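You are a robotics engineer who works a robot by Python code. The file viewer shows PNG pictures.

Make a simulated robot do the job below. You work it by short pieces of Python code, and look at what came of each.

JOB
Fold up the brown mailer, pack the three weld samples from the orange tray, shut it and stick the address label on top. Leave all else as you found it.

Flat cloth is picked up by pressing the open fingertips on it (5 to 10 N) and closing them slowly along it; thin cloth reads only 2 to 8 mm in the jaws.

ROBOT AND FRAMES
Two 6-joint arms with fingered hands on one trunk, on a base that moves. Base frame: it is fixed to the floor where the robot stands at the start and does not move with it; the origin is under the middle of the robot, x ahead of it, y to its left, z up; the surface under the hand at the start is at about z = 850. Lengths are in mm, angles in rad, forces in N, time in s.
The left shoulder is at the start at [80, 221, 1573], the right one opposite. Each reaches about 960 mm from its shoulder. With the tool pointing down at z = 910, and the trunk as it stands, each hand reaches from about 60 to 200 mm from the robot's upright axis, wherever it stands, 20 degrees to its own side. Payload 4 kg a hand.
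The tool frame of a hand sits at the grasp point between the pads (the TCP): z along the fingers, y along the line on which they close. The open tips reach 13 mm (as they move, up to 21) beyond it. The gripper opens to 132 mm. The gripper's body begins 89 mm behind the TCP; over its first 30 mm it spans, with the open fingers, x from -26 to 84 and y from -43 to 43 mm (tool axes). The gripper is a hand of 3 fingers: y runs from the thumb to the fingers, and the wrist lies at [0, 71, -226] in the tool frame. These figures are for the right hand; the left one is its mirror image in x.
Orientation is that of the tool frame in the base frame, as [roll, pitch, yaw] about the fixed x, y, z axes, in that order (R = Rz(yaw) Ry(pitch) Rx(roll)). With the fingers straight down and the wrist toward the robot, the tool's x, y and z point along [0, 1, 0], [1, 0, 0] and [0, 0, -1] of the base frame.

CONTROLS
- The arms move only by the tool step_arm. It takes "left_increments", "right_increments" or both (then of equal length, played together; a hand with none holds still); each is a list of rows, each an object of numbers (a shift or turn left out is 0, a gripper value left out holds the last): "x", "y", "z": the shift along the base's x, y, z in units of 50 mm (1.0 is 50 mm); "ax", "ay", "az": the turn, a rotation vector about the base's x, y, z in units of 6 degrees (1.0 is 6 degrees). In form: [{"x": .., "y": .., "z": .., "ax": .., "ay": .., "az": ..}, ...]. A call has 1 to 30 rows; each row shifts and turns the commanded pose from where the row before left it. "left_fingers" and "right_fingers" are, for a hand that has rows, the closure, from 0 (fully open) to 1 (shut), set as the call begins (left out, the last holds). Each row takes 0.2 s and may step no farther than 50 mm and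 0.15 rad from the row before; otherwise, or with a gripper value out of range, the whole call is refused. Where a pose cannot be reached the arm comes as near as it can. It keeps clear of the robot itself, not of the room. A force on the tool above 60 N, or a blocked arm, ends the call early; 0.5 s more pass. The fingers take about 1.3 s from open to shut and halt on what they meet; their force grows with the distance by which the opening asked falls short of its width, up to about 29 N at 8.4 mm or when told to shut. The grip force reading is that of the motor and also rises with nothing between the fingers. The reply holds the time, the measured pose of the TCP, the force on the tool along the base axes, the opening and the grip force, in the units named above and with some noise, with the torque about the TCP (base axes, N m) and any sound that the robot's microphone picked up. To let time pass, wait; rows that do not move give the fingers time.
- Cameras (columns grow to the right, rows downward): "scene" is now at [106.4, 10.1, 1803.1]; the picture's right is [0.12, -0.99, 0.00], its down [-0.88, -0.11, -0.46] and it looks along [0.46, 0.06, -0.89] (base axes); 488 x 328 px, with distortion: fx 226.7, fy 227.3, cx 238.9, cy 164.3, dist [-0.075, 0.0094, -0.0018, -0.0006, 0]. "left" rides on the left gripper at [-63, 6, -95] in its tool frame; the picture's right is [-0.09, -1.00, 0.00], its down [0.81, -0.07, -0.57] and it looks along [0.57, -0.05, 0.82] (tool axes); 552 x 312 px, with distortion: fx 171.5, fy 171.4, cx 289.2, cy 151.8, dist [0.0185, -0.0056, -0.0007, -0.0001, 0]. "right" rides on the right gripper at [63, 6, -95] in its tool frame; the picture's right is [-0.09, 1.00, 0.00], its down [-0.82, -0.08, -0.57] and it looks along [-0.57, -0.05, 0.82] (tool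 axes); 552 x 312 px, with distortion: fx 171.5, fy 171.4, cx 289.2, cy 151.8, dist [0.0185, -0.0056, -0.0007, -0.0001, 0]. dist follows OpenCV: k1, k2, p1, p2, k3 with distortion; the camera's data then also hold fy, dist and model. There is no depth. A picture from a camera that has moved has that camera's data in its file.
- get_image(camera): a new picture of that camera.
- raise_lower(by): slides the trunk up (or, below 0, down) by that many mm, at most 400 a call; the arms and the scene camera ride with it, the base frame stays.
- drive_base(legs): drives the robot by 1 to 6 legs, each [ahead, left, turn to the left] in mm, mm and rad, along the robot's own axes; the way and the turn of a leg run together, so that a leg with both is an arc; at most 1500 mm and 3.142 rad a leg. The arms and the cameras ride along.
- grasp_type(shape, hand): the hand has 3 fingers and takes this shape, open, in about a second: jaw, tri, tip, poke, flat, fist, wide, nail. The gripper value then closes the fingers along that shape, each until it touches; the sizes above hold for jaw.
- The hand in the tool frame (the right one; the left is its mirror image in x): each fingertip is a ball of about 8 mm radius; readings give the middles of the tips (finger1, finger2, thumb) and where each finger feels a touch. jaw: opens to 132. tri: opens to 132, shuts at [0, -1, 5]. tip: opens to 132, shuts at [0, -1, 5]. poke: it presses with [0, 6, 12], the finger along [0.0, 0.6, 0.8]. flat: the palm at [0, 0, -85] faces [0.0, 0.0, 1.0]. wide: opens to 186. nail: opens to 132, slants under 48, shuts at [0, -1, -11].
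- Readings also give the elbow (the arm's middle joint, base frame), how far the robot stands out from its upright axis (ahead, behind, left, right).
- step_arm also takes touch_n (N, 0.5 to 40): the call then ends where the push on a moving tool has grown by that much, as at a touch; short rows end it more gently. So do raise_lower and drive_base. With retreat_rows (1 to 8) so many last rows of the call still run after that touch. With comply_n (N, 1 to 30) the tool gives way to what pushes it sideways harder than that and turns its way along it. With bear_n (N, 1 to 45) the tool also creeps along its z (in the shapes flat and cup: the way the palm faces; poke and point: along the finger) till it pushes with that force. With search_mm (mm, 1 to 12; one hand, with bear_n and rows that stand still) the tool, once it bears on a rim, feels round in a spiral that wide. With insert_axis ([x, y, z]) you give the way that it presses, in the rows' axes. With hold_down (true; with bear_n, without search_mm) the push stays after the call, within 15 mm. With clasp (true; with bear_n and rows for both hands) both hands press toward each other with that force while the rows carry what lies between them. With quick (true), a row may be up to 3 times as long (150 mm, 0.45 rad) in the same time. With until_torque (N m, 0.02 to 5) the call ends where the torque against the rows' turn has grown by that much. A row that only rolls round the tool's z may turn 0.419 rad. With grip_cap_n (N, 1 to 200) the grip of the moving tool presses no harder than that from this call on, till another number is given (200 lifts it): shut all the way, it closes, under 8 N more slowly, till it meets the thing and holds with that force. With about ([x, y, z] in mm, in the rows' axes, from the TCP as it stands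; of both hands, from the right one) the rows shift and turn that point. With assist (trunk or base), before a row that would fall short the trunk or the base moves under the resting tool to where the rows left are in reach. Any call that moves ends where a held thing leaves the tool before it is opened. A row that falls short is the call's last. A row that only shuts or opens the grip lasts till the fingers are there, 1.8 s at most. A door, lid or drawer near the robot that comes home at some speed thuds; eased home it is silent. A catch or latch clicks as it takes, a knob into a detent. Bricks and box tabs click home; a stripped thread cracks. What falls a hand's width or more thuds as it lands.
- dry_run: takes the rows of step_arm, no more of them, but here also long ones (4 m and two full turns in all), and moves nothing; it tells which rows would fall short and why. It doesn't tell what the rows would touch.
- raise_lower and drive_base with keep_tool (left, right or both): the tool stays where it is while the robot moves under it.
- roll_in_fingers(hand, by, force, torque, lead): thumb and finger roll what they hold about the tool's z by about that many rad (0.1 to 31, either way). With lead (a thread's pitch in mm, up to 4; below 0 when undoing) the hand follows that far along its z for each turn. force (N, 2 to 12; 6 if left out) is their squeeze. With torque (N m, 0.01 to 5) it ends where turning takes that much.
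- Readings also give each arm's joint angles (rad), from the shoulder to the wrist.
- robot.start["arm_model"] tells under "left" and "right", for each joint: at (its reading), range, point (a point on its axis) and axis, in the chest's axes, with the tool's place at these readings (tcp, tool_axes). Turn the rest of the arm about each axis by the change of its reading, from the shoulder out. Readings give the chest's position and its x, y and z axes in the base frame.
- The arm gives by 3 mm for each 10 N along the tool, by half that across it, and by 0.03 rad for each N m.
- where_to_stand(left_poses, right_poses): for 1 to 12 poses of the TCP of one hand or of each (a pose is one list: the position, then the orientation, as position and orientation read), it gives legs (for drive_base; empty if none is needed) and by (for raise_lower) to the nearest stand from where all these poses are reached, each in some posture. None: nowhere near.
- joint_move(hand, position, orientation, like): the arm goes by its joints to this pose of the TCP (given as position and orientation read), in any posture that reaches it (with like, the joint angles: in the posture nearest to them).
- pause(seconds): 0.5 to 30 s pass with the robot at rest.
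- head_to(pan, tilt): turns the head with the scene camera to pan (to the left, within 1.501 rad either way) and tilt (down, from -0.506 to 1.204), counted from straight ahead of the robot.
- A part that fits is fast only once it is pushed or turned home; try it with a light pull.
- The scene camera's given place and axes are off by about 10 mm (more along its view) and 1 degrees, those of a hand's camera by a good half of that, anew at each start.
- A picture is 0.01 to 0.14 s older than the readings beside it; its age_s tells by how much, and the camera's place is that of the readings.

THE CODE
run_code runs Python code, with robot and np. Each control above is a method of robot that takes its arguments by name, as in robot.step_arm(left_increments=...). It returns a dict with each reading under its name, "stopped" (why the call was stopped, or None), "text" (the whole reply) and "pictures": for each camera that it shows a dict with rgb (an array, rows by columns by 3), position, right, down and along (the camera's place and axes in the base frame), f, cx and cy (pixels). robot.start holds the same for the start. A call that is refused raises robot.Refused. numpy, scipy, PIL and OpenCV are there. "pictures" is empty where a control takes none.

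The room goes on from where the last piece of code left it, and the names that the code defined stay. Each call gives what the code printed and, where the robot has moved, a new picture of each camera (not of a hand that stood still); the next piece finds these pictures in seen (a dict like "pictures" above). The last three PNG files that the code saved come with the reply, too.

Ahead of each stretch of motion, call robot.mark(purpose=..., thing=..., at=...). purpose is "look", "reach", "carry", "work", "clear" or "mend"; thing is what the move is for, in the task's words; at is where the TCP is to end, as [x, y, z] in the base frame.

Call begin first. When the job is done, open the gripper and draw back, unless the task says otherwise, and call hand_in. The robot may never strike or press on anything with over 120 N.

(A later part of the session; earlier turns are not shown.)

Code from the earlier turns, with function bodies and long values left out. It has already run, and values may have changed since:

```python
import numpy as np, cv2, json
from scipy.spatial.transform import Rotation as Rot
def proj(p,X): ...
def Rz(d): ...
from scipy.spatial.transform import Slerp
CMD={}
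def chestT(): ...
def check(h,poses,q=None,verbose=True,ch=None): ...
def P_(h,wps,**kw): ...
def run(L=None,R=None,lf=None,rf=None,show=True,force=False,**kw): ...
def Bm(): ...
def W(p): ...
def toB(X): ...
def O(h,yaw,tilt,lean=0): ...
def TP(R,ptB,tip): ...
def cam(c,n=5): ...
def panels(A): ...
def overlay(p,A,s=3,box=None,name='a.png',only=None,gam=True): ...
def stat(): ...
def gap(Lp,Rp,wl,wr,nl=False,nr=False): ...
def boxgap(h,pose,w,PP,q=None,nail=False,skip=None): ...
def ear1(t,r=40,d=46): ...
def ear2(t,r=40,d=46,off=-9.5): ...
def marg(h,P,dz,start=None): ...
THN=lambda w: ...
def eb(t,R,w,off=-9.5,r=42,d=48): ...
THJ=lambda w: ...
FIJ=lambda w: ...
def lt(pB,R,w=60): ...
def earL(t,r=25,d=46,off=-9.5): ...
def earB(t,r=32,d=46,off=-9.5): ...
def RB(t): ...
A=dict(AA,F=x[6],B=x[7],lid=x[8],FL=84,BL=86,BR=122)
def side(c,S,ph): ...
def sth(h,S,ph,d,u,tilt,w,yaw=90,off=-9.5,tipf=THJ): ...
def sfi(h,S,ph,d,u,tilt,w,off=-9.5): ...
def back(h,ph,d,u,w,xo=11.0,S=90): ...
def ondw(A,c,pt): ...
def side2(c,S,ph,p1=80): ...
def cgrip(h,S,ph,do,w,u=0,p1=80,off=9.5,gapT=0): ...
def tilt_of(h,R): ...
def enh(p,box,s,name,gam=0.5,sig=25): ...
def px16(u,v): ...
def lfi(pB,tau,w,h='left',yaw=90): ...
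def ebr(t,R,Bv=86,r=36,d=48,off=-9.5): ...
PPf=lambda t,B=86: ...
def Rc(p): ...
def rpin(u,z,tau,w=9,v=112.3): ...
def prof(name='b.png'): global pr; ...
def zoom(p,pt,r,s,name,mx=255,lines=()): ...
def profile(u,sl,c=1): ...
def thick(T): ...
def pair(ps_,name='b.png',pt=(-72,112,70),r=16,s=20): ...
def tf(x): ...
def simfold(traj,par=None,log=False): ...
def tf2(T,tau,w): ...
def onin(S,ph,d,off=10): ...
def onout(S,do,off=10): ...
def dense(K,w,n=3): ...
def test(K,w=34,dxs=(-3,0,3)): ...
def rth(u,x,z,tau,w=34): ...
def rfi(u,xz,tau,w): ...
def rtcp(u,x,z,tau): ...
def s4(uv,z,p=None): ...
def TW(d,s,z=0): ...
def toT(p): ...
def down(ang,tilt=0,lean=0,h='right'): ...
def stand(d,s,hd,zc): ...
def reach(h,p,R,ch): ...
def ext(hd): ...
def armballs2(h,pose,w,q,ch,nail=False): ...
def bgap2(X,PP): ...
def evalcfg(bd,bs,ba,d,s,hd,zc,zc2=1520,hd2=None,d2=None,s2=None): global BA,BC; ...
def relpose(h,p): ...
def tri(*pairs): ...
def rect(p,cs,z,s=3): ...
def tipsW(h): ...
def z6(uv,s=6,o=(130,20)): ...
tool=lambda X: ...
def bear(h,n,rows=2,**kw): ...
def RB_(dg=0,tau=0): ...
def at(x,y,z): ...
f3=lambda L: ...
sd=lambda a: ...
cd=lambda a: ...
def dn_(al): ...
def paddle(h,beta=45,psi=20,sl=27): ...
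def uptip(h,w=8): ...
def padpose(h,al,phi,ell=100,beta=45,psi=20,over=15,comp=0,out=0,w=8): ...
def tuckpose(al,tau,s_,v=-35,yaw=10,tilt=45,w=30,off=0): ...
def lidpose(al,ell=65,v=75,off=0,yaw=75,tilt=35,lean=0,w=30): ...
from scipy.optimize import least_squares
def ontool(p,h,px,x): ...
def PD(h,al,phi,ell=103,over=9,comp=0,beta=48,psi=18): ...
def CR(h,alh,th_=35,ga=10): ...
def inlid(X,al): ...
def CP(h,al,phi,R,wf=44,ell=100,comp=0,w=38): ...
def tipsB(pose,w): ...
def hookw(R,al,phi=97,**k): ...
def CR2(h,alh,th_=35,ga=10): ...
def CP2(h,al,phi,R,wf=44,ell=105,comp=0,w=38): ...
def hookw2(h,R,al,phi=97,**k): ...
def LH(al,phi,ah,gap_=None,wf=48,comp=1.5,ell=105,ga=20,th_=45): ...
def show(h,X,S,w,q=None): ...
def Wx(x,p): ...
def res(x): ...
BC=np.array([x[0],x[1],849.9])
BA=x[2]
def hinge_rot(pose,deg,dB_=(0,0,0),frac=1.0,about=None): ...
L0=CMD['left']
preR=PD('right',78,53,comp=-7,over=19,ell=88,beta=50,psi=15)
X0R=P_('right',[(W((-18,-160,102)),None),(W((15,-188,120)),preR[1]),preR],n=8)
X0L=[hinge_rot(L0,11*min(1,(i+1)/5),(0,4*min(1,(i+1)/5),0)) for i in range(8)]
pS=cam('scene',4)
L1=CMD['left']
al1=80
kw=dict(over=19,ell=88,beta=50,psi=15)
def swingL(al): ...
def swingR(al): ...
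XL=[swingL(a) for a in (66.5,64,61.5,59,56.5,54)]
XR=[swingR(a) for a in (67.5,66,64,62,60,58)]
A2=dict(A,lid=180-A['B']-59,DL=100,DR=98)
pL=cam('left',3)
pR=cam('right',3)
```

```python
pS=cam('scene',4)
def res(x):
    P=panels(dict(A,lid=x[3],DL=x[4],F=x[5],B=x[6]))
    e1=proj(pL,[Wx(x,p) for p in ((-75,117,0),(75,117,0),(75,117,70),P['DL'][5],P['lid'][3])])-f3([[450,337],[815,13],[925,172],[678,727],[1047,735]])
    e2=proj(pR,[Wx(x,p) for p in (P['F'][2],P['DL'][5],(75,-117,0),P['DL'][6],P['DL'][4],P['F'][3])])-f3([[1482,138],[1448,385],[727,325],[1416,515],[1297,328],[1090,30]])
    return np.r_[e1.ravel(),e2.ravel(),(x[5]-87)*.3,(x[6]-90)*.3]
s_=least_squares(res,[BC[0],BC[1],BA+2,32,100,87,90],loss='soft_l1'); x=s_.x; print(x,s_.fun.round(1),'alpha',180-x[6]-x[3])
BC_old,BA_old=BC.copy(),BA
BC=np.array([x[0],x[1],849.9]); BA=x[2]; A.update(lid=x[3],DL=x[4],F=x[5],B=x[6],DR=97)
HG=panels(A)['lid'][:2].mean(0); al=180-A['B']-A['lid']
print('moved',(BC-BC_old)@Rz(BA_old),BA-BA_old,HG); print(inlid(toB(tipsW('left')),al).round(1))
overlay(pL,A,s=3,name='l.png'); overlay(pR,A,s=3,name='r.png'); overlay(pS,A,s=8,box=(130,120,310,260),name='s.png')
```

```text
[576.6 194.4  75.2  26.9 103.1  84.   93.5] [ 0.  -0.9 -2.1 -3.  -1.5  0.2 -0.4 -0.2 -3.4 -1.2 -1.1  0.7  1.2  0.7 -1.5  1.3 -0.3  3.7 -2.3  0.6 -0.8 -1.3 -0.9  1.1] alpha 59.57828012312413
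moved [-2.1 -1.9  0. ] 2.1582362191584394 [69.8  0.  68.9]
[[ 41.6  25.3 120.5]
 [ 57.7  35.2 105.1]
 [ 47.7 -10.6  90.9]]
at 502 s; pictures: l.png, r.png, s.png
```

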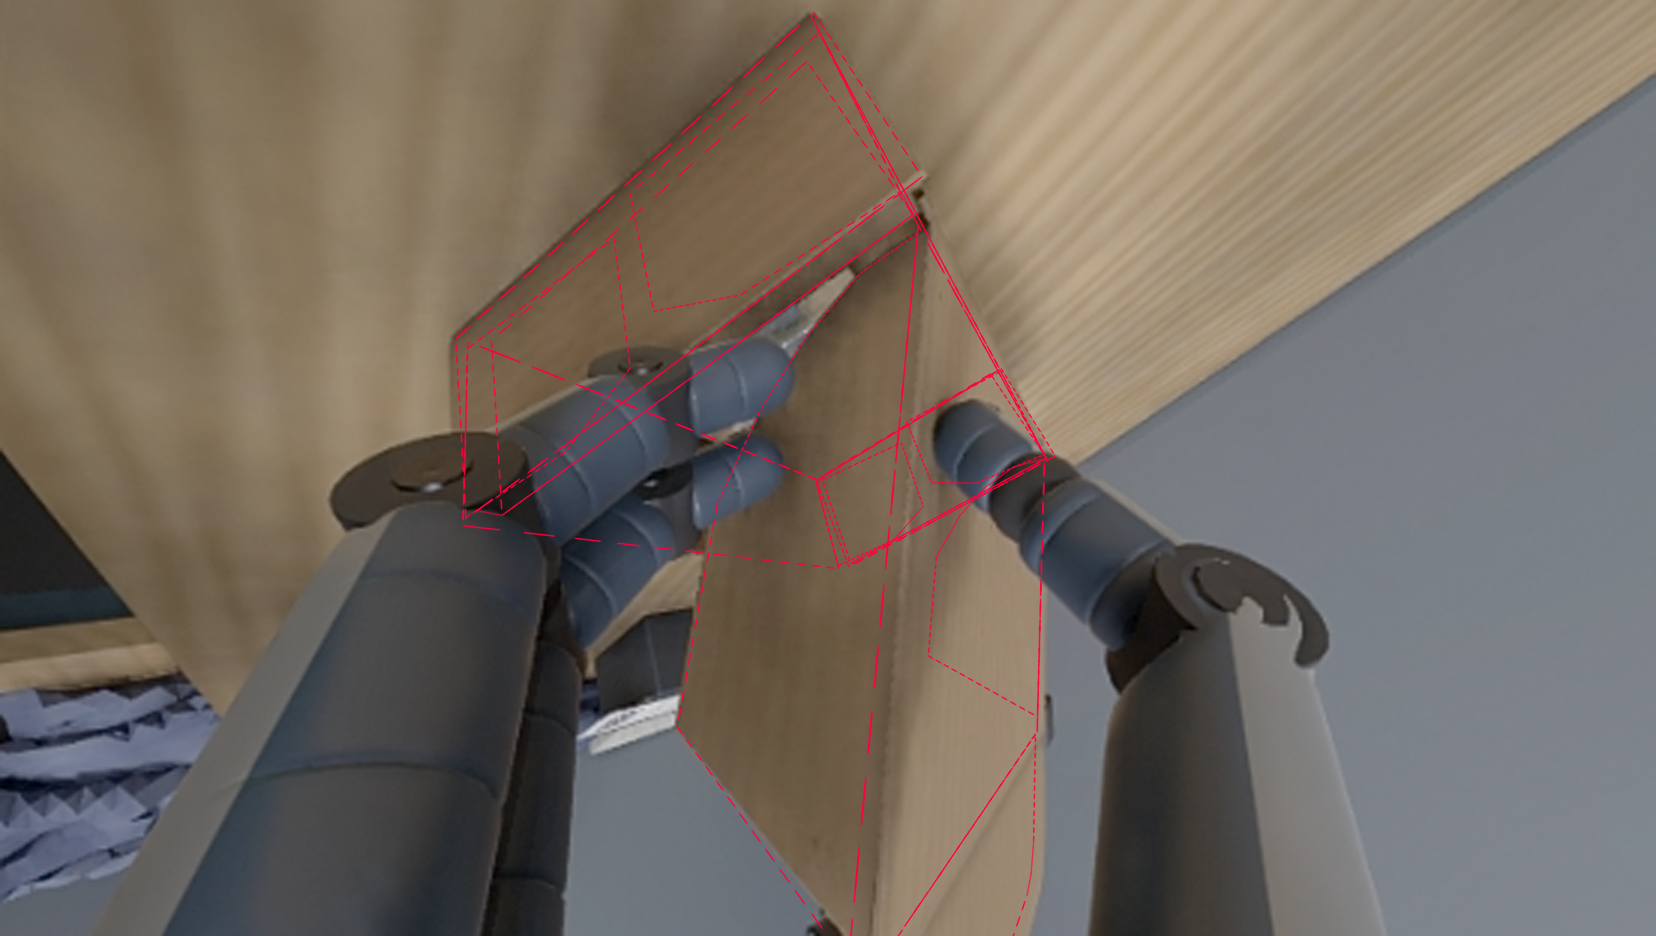

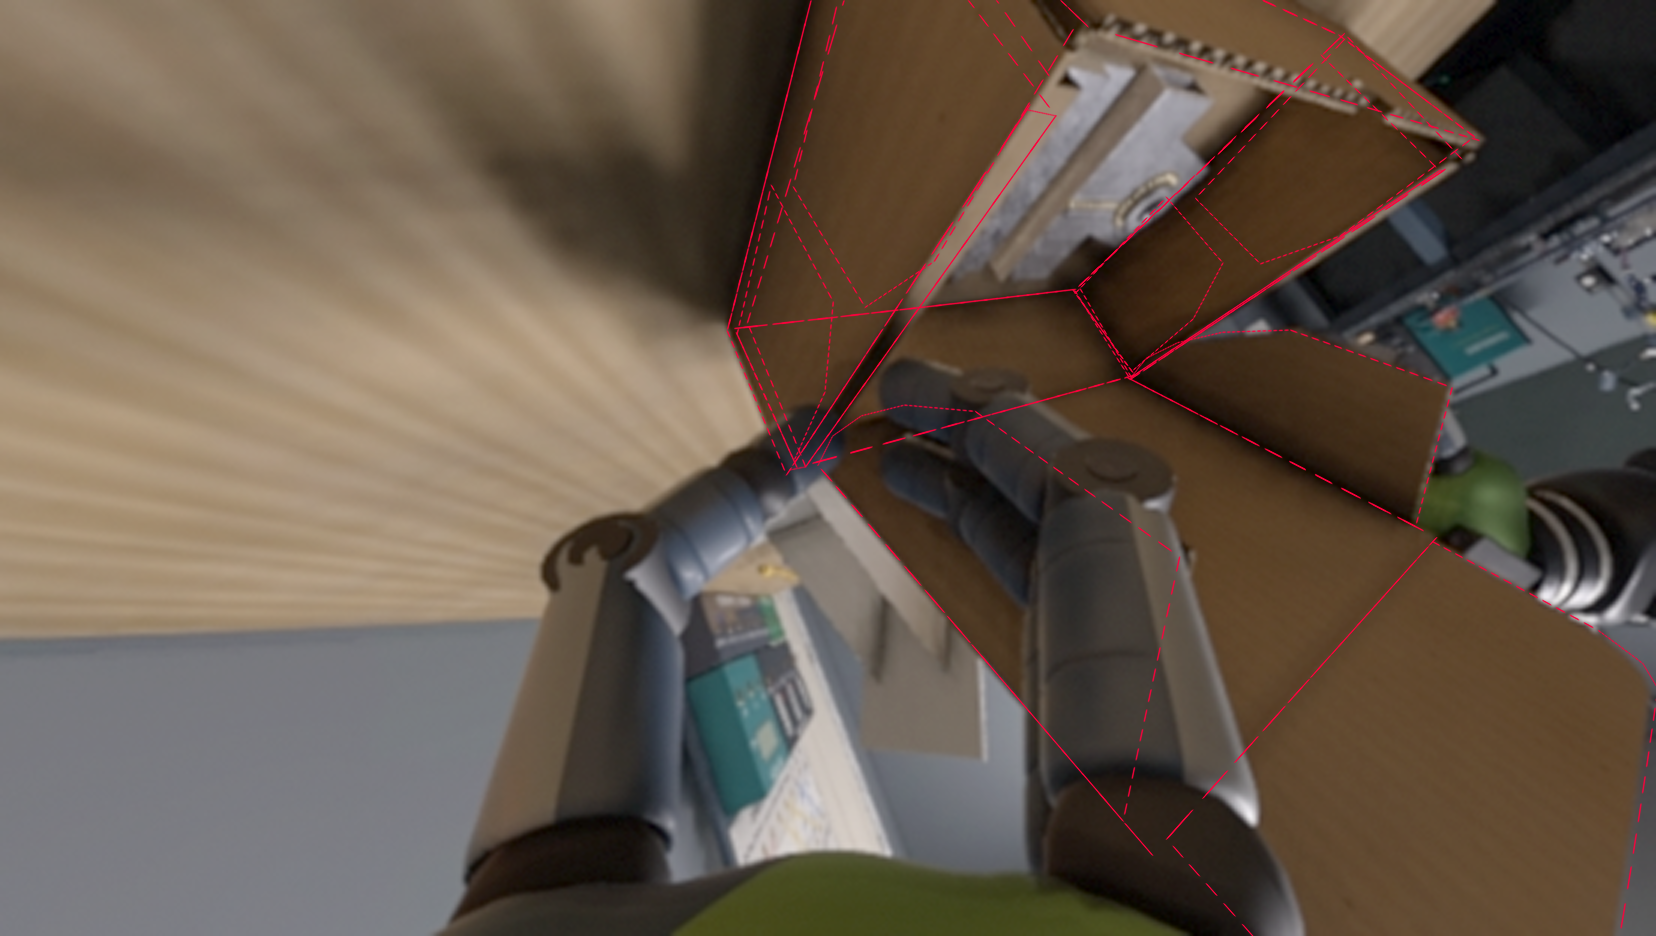

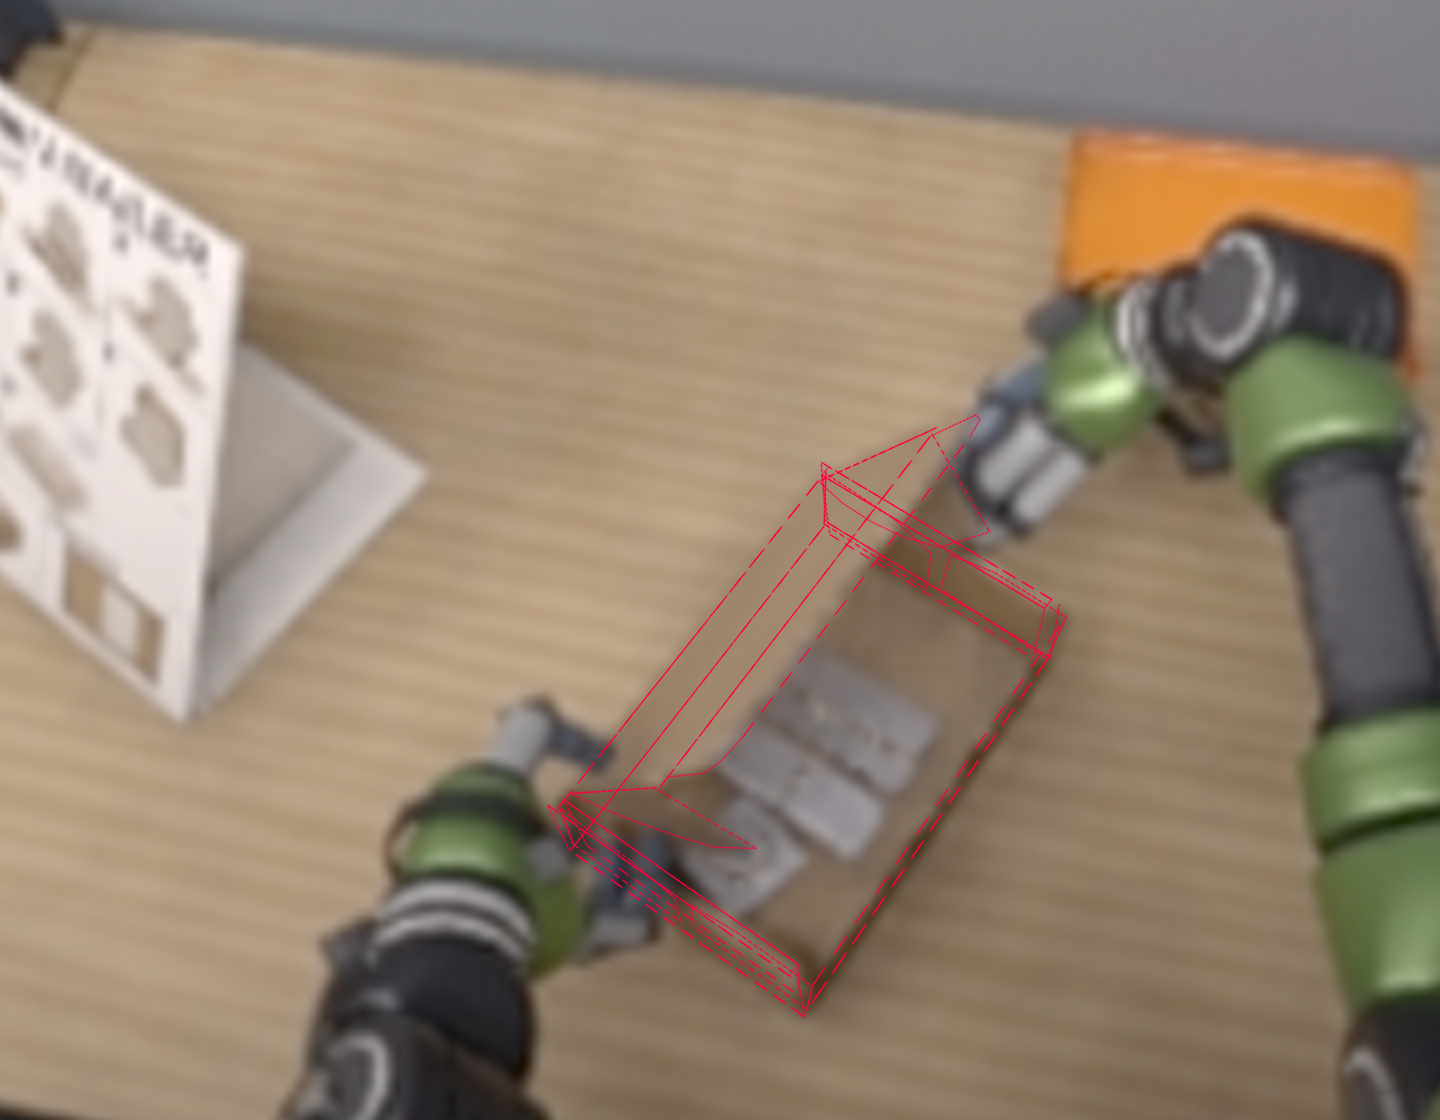

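```python
A.update(B=92.3); HG=panels(A)['lid'][:2].mean(0); al0=59; A['lid']=180-A['B']-al0; print(HG)
WR=42
def RT(al,tau,s_,tilt,off=0,v=-25,yaw=0,w=None):
    d,n=dn_(al); t=cd(tau)*d+sd(tau)*n; m=-sd(tau)*d+cd(tau)*n
    R=O('right',yaw,tilt); return (TP(R,HG+146*d+s_*t-(9.5+off)*m+[0,v,0],THJ(w or WR)),R)
ch=chestT()
for yaw in (0,15):
  for tilt in (15,25,35,45):
    print(yaw,tilt,[round(float(reach('right',*RT(al,tau,s_,tilt,off,yaw=yaw),ch)[1]),2) for al,tau,s_,off in ((43,0,48,22),(43,50,48,0),(43,108,42,0),(21,108,42,0))])
L2=CMD['left']; thW=L2[0]+L2[1]@THJ(28)
def swingL2(al): 
    k=(al0-al)/16; d,n=dn_(al); return hinge_rot(L2,al-al0,np.array([0,4*k,0])-1.5*k*d,frac=0,about=thW)
XL=[swingL2(a) for a in np.linspace(57,43,8)]; check('left',XL); print(tipsB(XL[-1],28).round(),inlid(tipsB(XL[-1],28),43).round())
```

```text
[71.3  0.  68.9]
0 15 [-9.0, -9.0, -9.0, -9.0]
0 25 [-9.0, -9.0, -9.0, 0.02]
0 35 [-9.0, -9.0, 0.03, 0.19]
0 45 [-9.0, 0.12, 0.22, 0.39]
15 15 [-9.0, -9.0, -9.0, -9.0]
15 25 [-9.0, -9.0, -9.0, 0.06]
15 35 [-9.0, -9.0, 0.04, 0.21]
15 45 [-9.0, 0.09, 0.2, 0.36]
left n 8 min margin 0.61 bad [] q [-0.6, -0.49, 1.94, -0.92, -0.45, -1.67]
[[  1. 110.  89.]
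 [ 16. 125.  79.]
 [ 43.  96. 103.]] [[ 65.  34. 110.]
 [ 48.  30. 125.]
 [ 44.  -5.  96.]]
at 502 s; pictures: none, as the robot has not moved
```

```python
def swingL3(al,back,yaw,ale=31):
    k=(al0-al)/(al0-ale); d,n=dn_(al); p,R=hinge_rot(L2,al-al0,np.array([0,2*k,0])+0*k*d,frac=0,about=thW)
    a=p+R@THJ(28); Q=Rz(-yaw*k)@Rot.from_rotvec(Bm()@np.array([0,1.,0])*np.radians(back*k)).as_matrix()
    return (a+Q@(p-a),Q@R)
for back,yaw in ((0,25),(10,20),(20,15),(25,12),(15,25)):
    XL=[swingL3(a,back,yaw) for a in np.linspace(57,31,12)]; qs,bad,m=check('left',XL)
    print(back,yaw,[tipsB(x,28).round().astype(int).tolist() for x in XL[3::4]],[boxgap('left',x,28,panels(dict(A,lid=180-A['B']-a,DL=88)),q,skip=[20,21])[k] for x,q,a in list(zip(XL,qs,np.linspace(57,31,12)))[3::4] for k in ('SL1','DL')])
for yaw in (0,):
  for tilt in (45,50,55,60):
   for v in (-25,-55):
    print(yaw,tilt,v,[round(float(reach('right',*RT(al,tau,s_,tilt,off,yaw=yaw,v=v),ch)[1]),2) for al,tau,s_,off in ((31,0,45,25),(31,50,45,0),(31,108,42,0),(21,108,42,0))])
```

```text
left n 12 min margin 0.00 bad [(6, np.float64(22.2)), (7, np.float64(67.7)), (8, np.float64(104.8)), (9, np.float64(132.6)), (10, np.float64(153.4)), (11, np.float64(169.3))] q [-0.13, -0.42, 1.92, 0.97, -0.59, -3.0]
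0 25 [[[6, 112, 93], [23, 126, 83], [46, 92, 107]], [[4, 118, 89], [23, 129, 79], [40, 93, 102]], [[3, 124, 83], [23, 132, 73], [35, 94, 97]]] [9, -2, 8, 4, 8, 10]
left n 12 min margin 0.00 bad [(7, np.float64(10.8)), (8, np.float64(35.5)), (9, np.float64(55.7)), (10, np.float64(71.9)), (11, np.float64(84.9))] q [-0.19, -0.41, 1.92, 0.74, -0.59, -3.0]
10 20 [[[5, 111, 96], [21, 125, 85], [46, 92, 107]], [[1, 117, 94], [18, 129, 82], [40, 93, 102]], [[-2, 122, 91], [16, 132, 78], [35, 94, 97]]] [10, -3, 10, 2, 10, 8]
left n 12 min margin 0.00 bad [(9, np.float64(5.5)), (10, np.float64(16.2)), (11, np.float64(24.7))] q [-0.18, -0.39, 1.92, 0.62, -0.67, -3.0]
20 15 [[[4, 110, 98], [19, 125, 87], [46, 92, 107]], [[-1, 114, 99], [14, 128, 86], [40, 93, 102]], [[-4, 119, 98], [10, 131, 84], [35, 94, 97]]] [11, -4, 12, 0, 13, 5]
left n 12 min margin 0.01 bad [] q [-0.17, -0.38, 1.92, 0.59, -0.71, -2.99]
25 12 [[[3, 109, 99], [18, 124, 88], [46, 92, 107]], [[-2, 113, 101], [12, 127, 88], [40, 93, 102]], [[-5, 117, 102], [8, 130, 87], [35, 94, 97]]] [12, -4, 13, 0, 14, 3]
left n 12 min margin 0.00 bad [(6, np.float64(31.0)), (7, np.float64(53.5)), (8, np.float64(70.2)), (9, np.float64(82.6)), (10, np.float64(92.0)), (11, np.float64(99.2))] q [-0.11, -0.34, 1.89, 0.83, -0.79, -3.0]
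15 25 [[[5, 112, 97], [22, 126, 86], [46, 92, 107]], [[2, 119, 96], [19, 130, 84], [40, 93, 102]], [[1, 125, 94], [18, 134, 81], [35, 94, 97]]] [11, -1, 12, 5, 14, 11]
0 45 -25 [0.03, 0.23, 0.32, 0.39]
0 45 -55 [0.02, 0.21, 0.3, 0.38]
0 50 -25 [0.14, 0.33, 0.42, 0.49]
0 50 -55 [0.12, 0.3, 0.4, 0.47]
0 55 -25 [0.25, 0.37, 0.5, 0.57]
0 55 -55 [0.22, 0.4, 0.49, 0.57]
0 60 -25 [0.25, 0.38, 0.51, 0.58]
0 60 -55 [0.3, 0.42, 0.55, 0.62]
at 502 s; pictures: none, as the robot has not moved
```

```python
def swingL3(al,back=20,yaw=4,ale=31):
    k=(al0-al)/(al0-ale); p,R=hinge_rot(L2,al-al0,np.array([0,3.5*min(1,2*k),0]),frac=0,about=thW)
    a=p+R@THJ(28); Q=Rz(-yaw*k)@Rot.from_rotvec(Bm()@np.array([0,1.,0])*np.radians(back*k)).as_matrix()
    return (a+Q@(p-a),Q@R)
eR=RT(31,0,44,55,off=22,v=-30); sl_=Slerp([0,1],Rot.from_matrix([CMD['right'][1],eR[1]]))
p0=toB(CMD['right'][0]); print(p0,toB(eR[0]))
XR=P_('right',[(W(p0+[-5,-22,8]),sl_(0.05).as_matrix()),(W((-40,-165,175)),sl_(0.45).as_matrix()),(W((-72,-125,225)),sl_(0.8).as_matrix()),eR],step=28,astep=0.11)
n=len(XR); als=np.r_[np.linspace(57,31,9),[31]*(n-9)]
XL=[swingL3(a) for a in als]
ql,bad,m=check('left',XL); assert not bad and m>0.12
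qr,bad,m=check('right',XR); assert not bad and m>0.15
for i in range(n):
    w=min(WR,8+20*i); print(i,toB(XR[i][0]).round(),[min(boxgap('right',XR[i],w,panels(dict(A,lid=180-A['B']-a,DR=88)),qr[i]).values()) for a in (als[i],als[i]+6)])
print(gap(XL,XR,28,WR),tipsB(XL[-1],28).round())
```

```text
[   0.6 -125.6   91.1] [-61.7 -30.  220.8]
left n 17 min margin 0.39 bad [] q [-0.31, -0.44, 1.96, 0.22, -0.52, -2.61]
right n 17 min margin 0.25 bad [] q [-0.01, -0.35, 2.3, 0.17, -1.75, -0.68]
0 [  -5. -148.  100.] [19, 19]
1 [ -10. -150.  112.] [14, 14]
2 [ -16. -153.  123.] [10, 9]
3 [ -21. -156.  134.] [12, 11]
4 [ -26. -158.  146.] [15, 14]
5 [ -32. -161.  157.] [18, 19]
6 [ -37. -163.  168.] [28, 22]
7 [ -42. -162.  179.] [40, 30]
8 [ -48. -155.  187.] [51, 36]
9 [ -53. -149.  196.] [55, 38]
10 [ -59. -142.  204.] [52, 42]
11 [ -64. -135.  213.] [45, 39]
12 [ -70. -128.  221.] [39, 31]
13 [ -70. -110.  224.] [27, 13]
14 [-67. -83. 223.] [15, -3]
15 [-65. -57. 222.] [14, -3]
16 [-62. -30. 221.] [13, -5]
[202, 207, 214, 219, 224, 230, 237, 241, 240, 241, 241, 243, 245, 234, 213, 191, 167] [[ -8. 112.  98.]
 [  4. 127.  84.]
 [ 35.  95.  97.]]
at 502 s; pictures: none, as the robot has not moved
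```

```python
eR=RT(31,0,42,57,off=36,v=-32); sl_=Slerp([0,1],Rot.from_matrix([CMD['right'][1],eR[1]]))
XR=P_('right',[(W(p0+[-5,-22,8]),sl_(0.05).as_matrix()),(W((-38,-168,178)),sl_(0.45).as_matrix()),(W((-62,-128,232)),sl_(0.8).as_matrix()),eR],step=30,astep=0.125)
n=len(XR); als=np.r_[np.linspace(57,31,9),[31]*(n-9)]; XL=[swingL3(a) for a in als]
qr,bad,m=check('right',XR); assert not bad and m>0.15
robot.mark(purpose='work',thing='lid of the mailer',at=XL[-1][0].round().tolist())
r=run(L=XL+[XL[-1]]*2,R=XR+[XR[-1]]*2,rf=1-WR/132); stat()
A2=dict(A,lid=180-A['B']-31,DL=90,DR=88)
pL=cam('left',3); overlay(pL,A2,s=3,name='l.png'); pR=cam('right',3); overlay(pR,A2,s=3,name='r.png')
pS=cam('scene',4); overlay(pS,A2,s=8,box=(130,120,310,260),name='s.png')
```

```text
right n 15 min margin 0.25 bad [] q [-0.01, -0.33, 2.31, 0.2, -1.75, -0.67]
t=505.6 stop=None
 l p=[473.7, 238.9, 948.7] F=[-2.1, 2.5, 1.2] T=[-0.02, -0.05, -0.01] w=27.0 g=0.6
 r p=[594.4, 133.4, 1083.6] F=[-0.2, -0.4, -0.4] T=[-0.03, 0.0, 0.02] w=41.4 g=0.0
  left_mean force: [-0.88, 2.13, 1.21]
  left_touch: [None, [15.6, 20.9, 14.6], [2.2, -16.8, 9.2]]
  right_mean force: [-0.38, 0.26, 0.11]
  left joints allow a turn about the tool's z of: [0.0, -2.443]
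  right joints allow a turn about the tool's z of: [2.443, -1.92]
   left off [-0.6 -0.5  1.2] rot [-0.  -0.3  0.1]
   right off [ 0.6 -0.9  1.4] rot [-0.3 -0.1 -0.5]
left tips [[4.7, 126.3, 85.6], [-9.1, 111.9, 99.8], [34.3, 96.6, 98.4]] F_B [1.9 2.7 1.2] touch [None, [-12.2, 104.5, 94.2], [27.1, 95.2, 94.8]]
right tips [[-34.0, -21.4, 255.0], [-35.0, -44.9, 254.3], [-67.1, -32.8, 206.2]] F_B [-0.4  0.1 -0.4] touch None
at 506 s; pictures: scene, right, left, l.png, r.png, s.png
```

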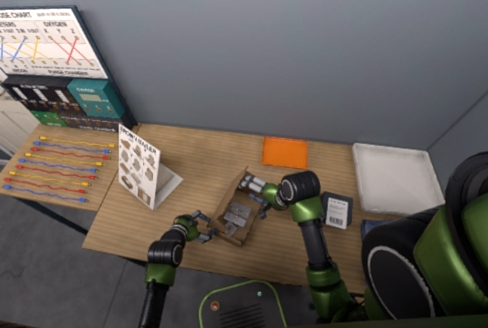

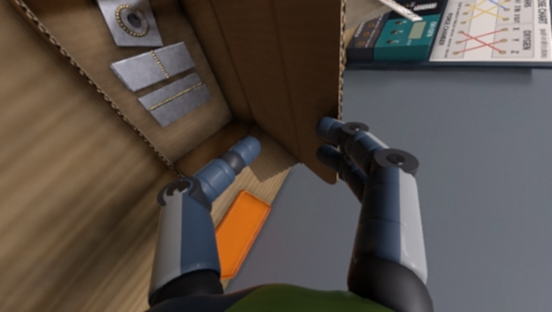

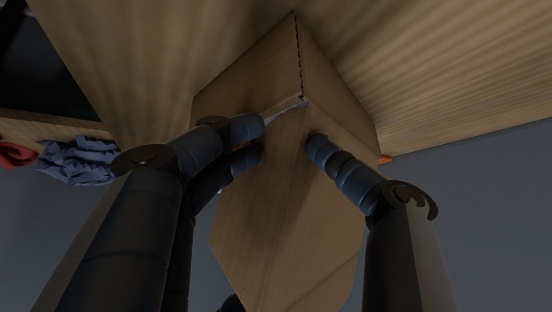

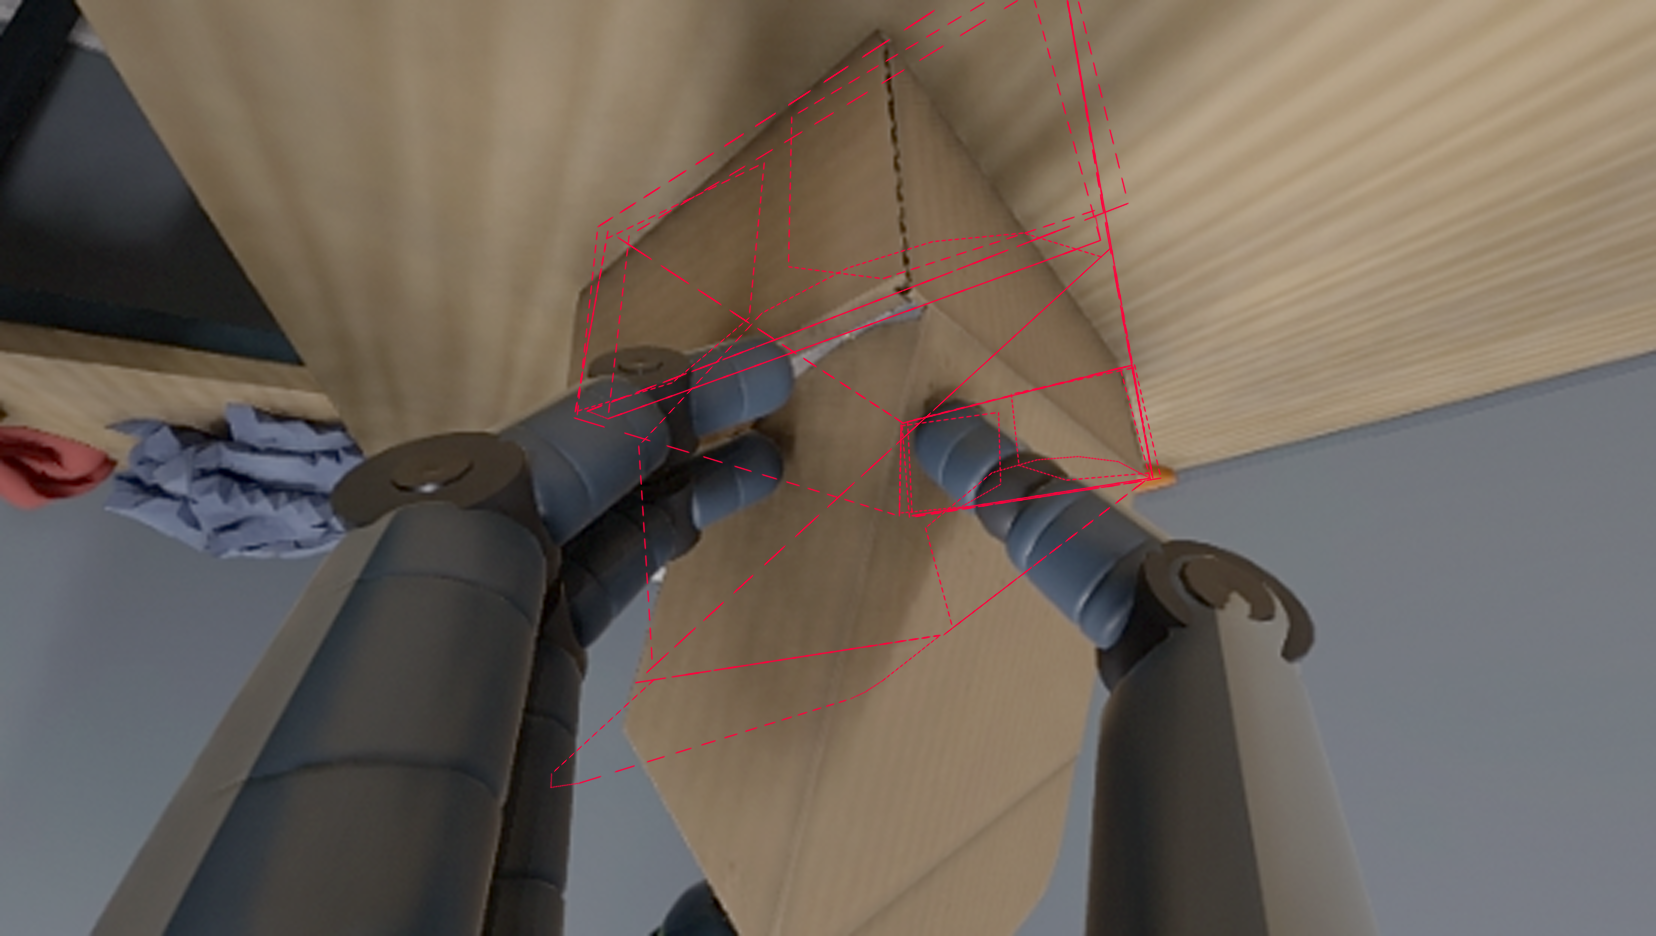

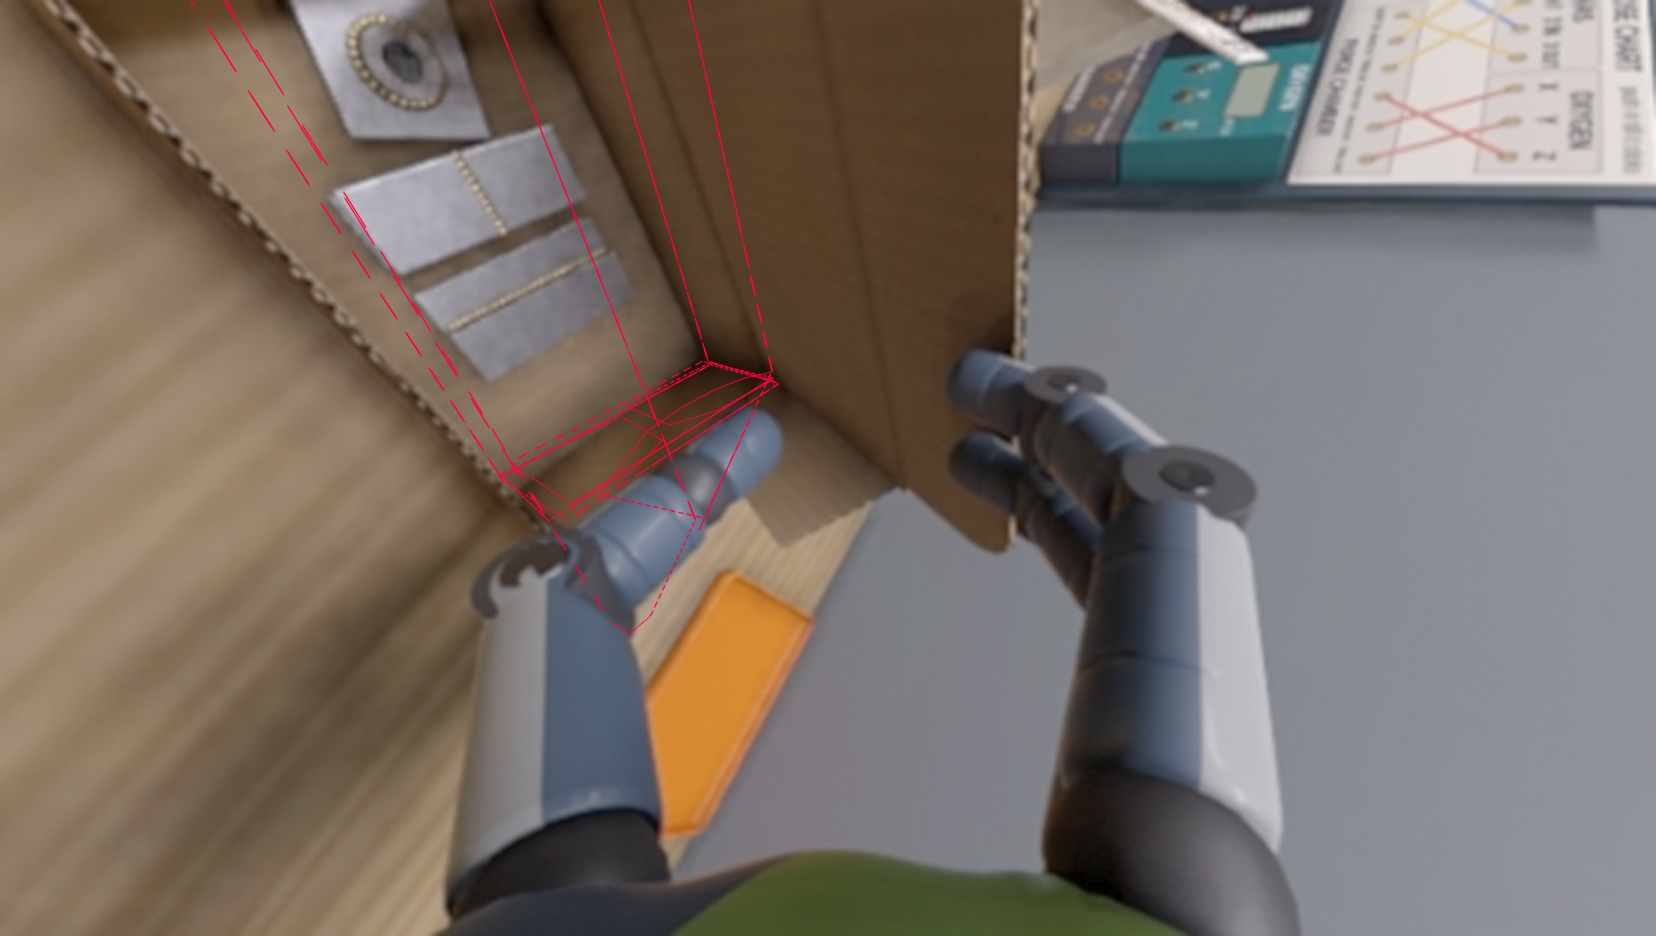

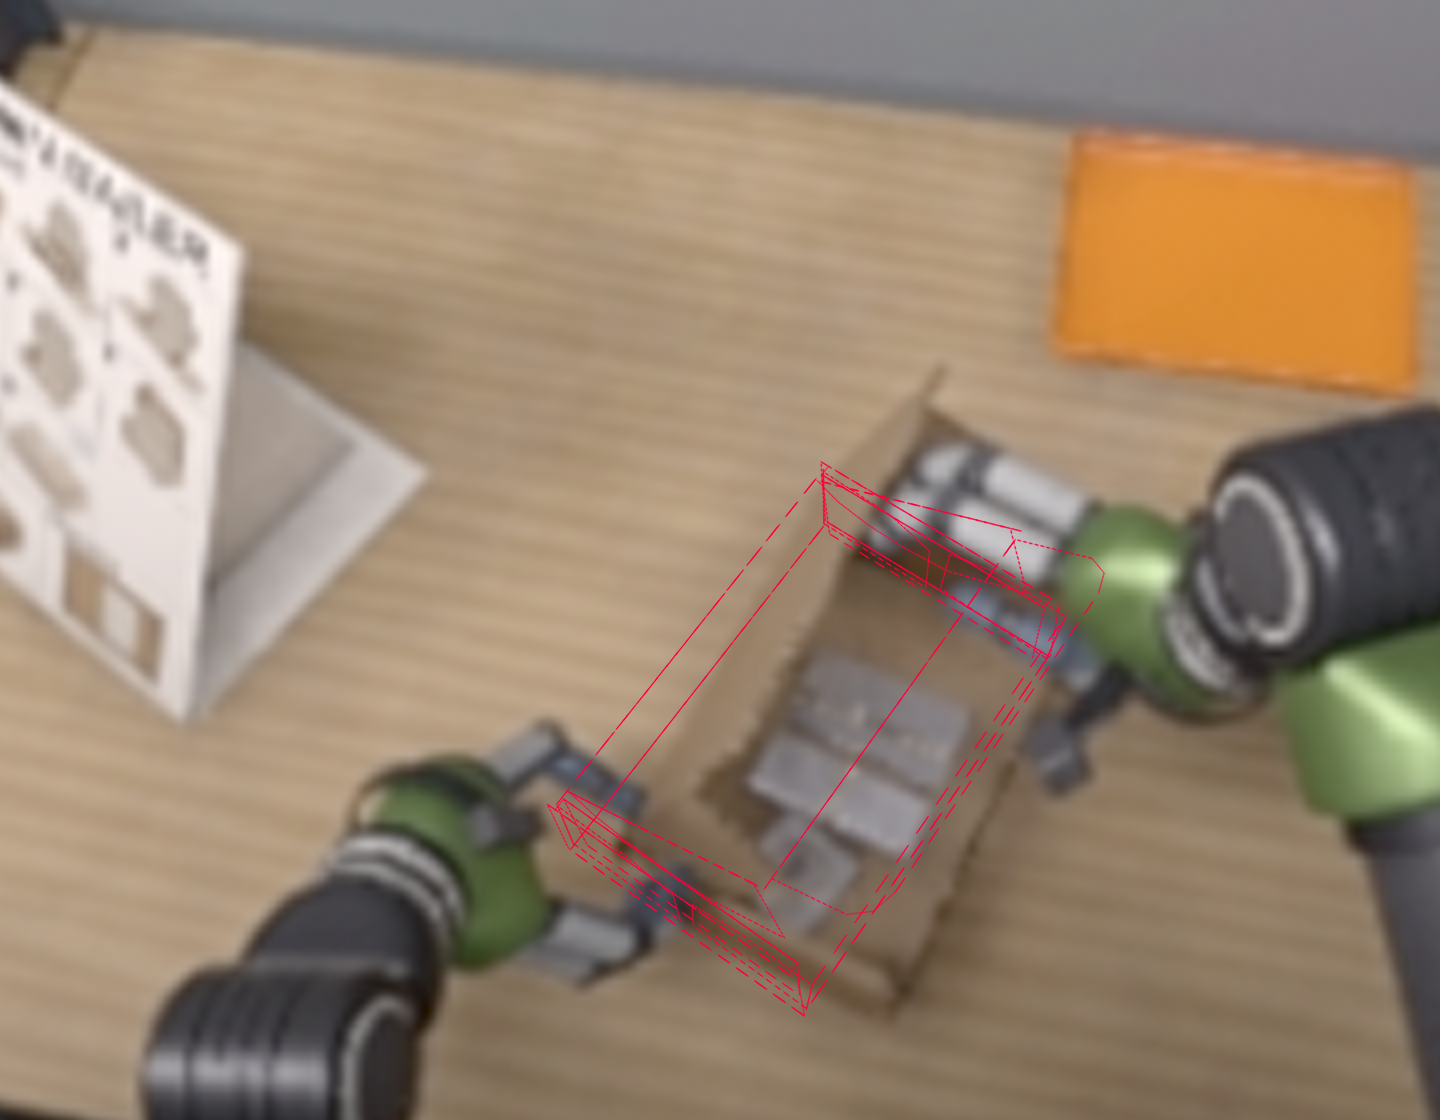

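```python
f8=lambda L:np.array(L,float)/8-.44+(130,120)
def res(x):
    P=panels(dict(A,lid=x[3],DL=x[4],DR=x[5],B=x[6],tuck=x[7]))
    e1=proj(pL,[Wx(x,p) for p in ((-75,117,0),(75,117,0),(75,117,70),P['DL'][5],P['lid'][3],(75.5,-113,0))])-f3([[580,292],[880,32],[905,283],[625,727],[1078,755],[1120,370]])
    e2=proj(pR,[Wx(x,p) for p in (P['DR'][5],P['lid'][3],P['tuck'][6],(72.5,-107.5,3))])-f3([[787,545],[905,488],[995,551],[708,360]])
    e3=proj(pS,[Wx(x,p) for p in ((-75,117,0),P['lid'][3])])-f8([[893,1018],[925,405]])
    return np.r_[e1.ravel(),e2.ravel(),e3.ravel(),(x[6]-91)*.3,x[7]*.2]
s_=least_squares(res,[BC[0],BC[1]-25,BA+12,27,95,88,91,0],loss='soft_l1'); x=s_.x; print(x,s_.fun.round(1),'alpha',180-x[6]-x[3])
BC_old,BA_old=BC.copy(),BA
BC=np.array([x[0],x[1],849.9]); BA=x[2]; A.update(lid=x[3],DL=x[4],DR=x[5],B=x[6],tuck=x[7],F=86)
HG=panels(A)['lid'][:2].mean(0); al=180-A['B']-A['lid']
print('moved',(BC-BC_old)@Rz(BA_old),BA-BA_old,HG,toT(BC)); print(inlid(toB(tipsW('left')),al).round(1),inlid(toB(tipsW('right')),al).round(1)); stat()
overlay(pL,A,s=3,name='l.png'); overlay(pR,A,s=3,name='r.png'); overlay(pS,A,s=8,box=(130,120,310,260),name='s.png')
```

```text
[579.1 170.2  83.2  26.6  80.   66.6  86.3  -0.4] [ 0.6 -0.4  0.3 -0.9 -0.4  0.8 -0.  -0.1  1.6 -0.5 -0.3 -2.5 -0.3  0.6 -0.4  0.4  0.5  0.9 -4.  -0.9 -0.4  1.3 -1.8 -1.6 -1.4 -0.1] alpha 67.09823683105687
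moved [-22.8  -8.6   0. ] 8.06748065404497 [78.4  0.  68.9] [240.9 205.7 849.9]
[[ 28.   23.2 129.7]
 [ 47.2  32.1 117.4]
 [ 30.   -4.9  96.2]] [[207.   11.7 -11.1]
 [208.   15.9 -34.2]
 [175.4  62.4 -17.8]]
left tips [[46.1, 129.7, 85.6], [30.5, 117.4, 99.8], [71.3, 96.2, 98.4]] F_B [2.2 2.4 1.2] touch [None, [26.3, 110.5, 94.2], [63.9, 95.7, 94.8]]
right tips [[-12.9, -11.1, 255.0], [-17.1, -34.2, 254.3], [-47.3, -17.8, 206.2]] F_B [-0.4  0.2 -0.4] touch None
at 506 s; pictures: l.png, r.png, s.png
```

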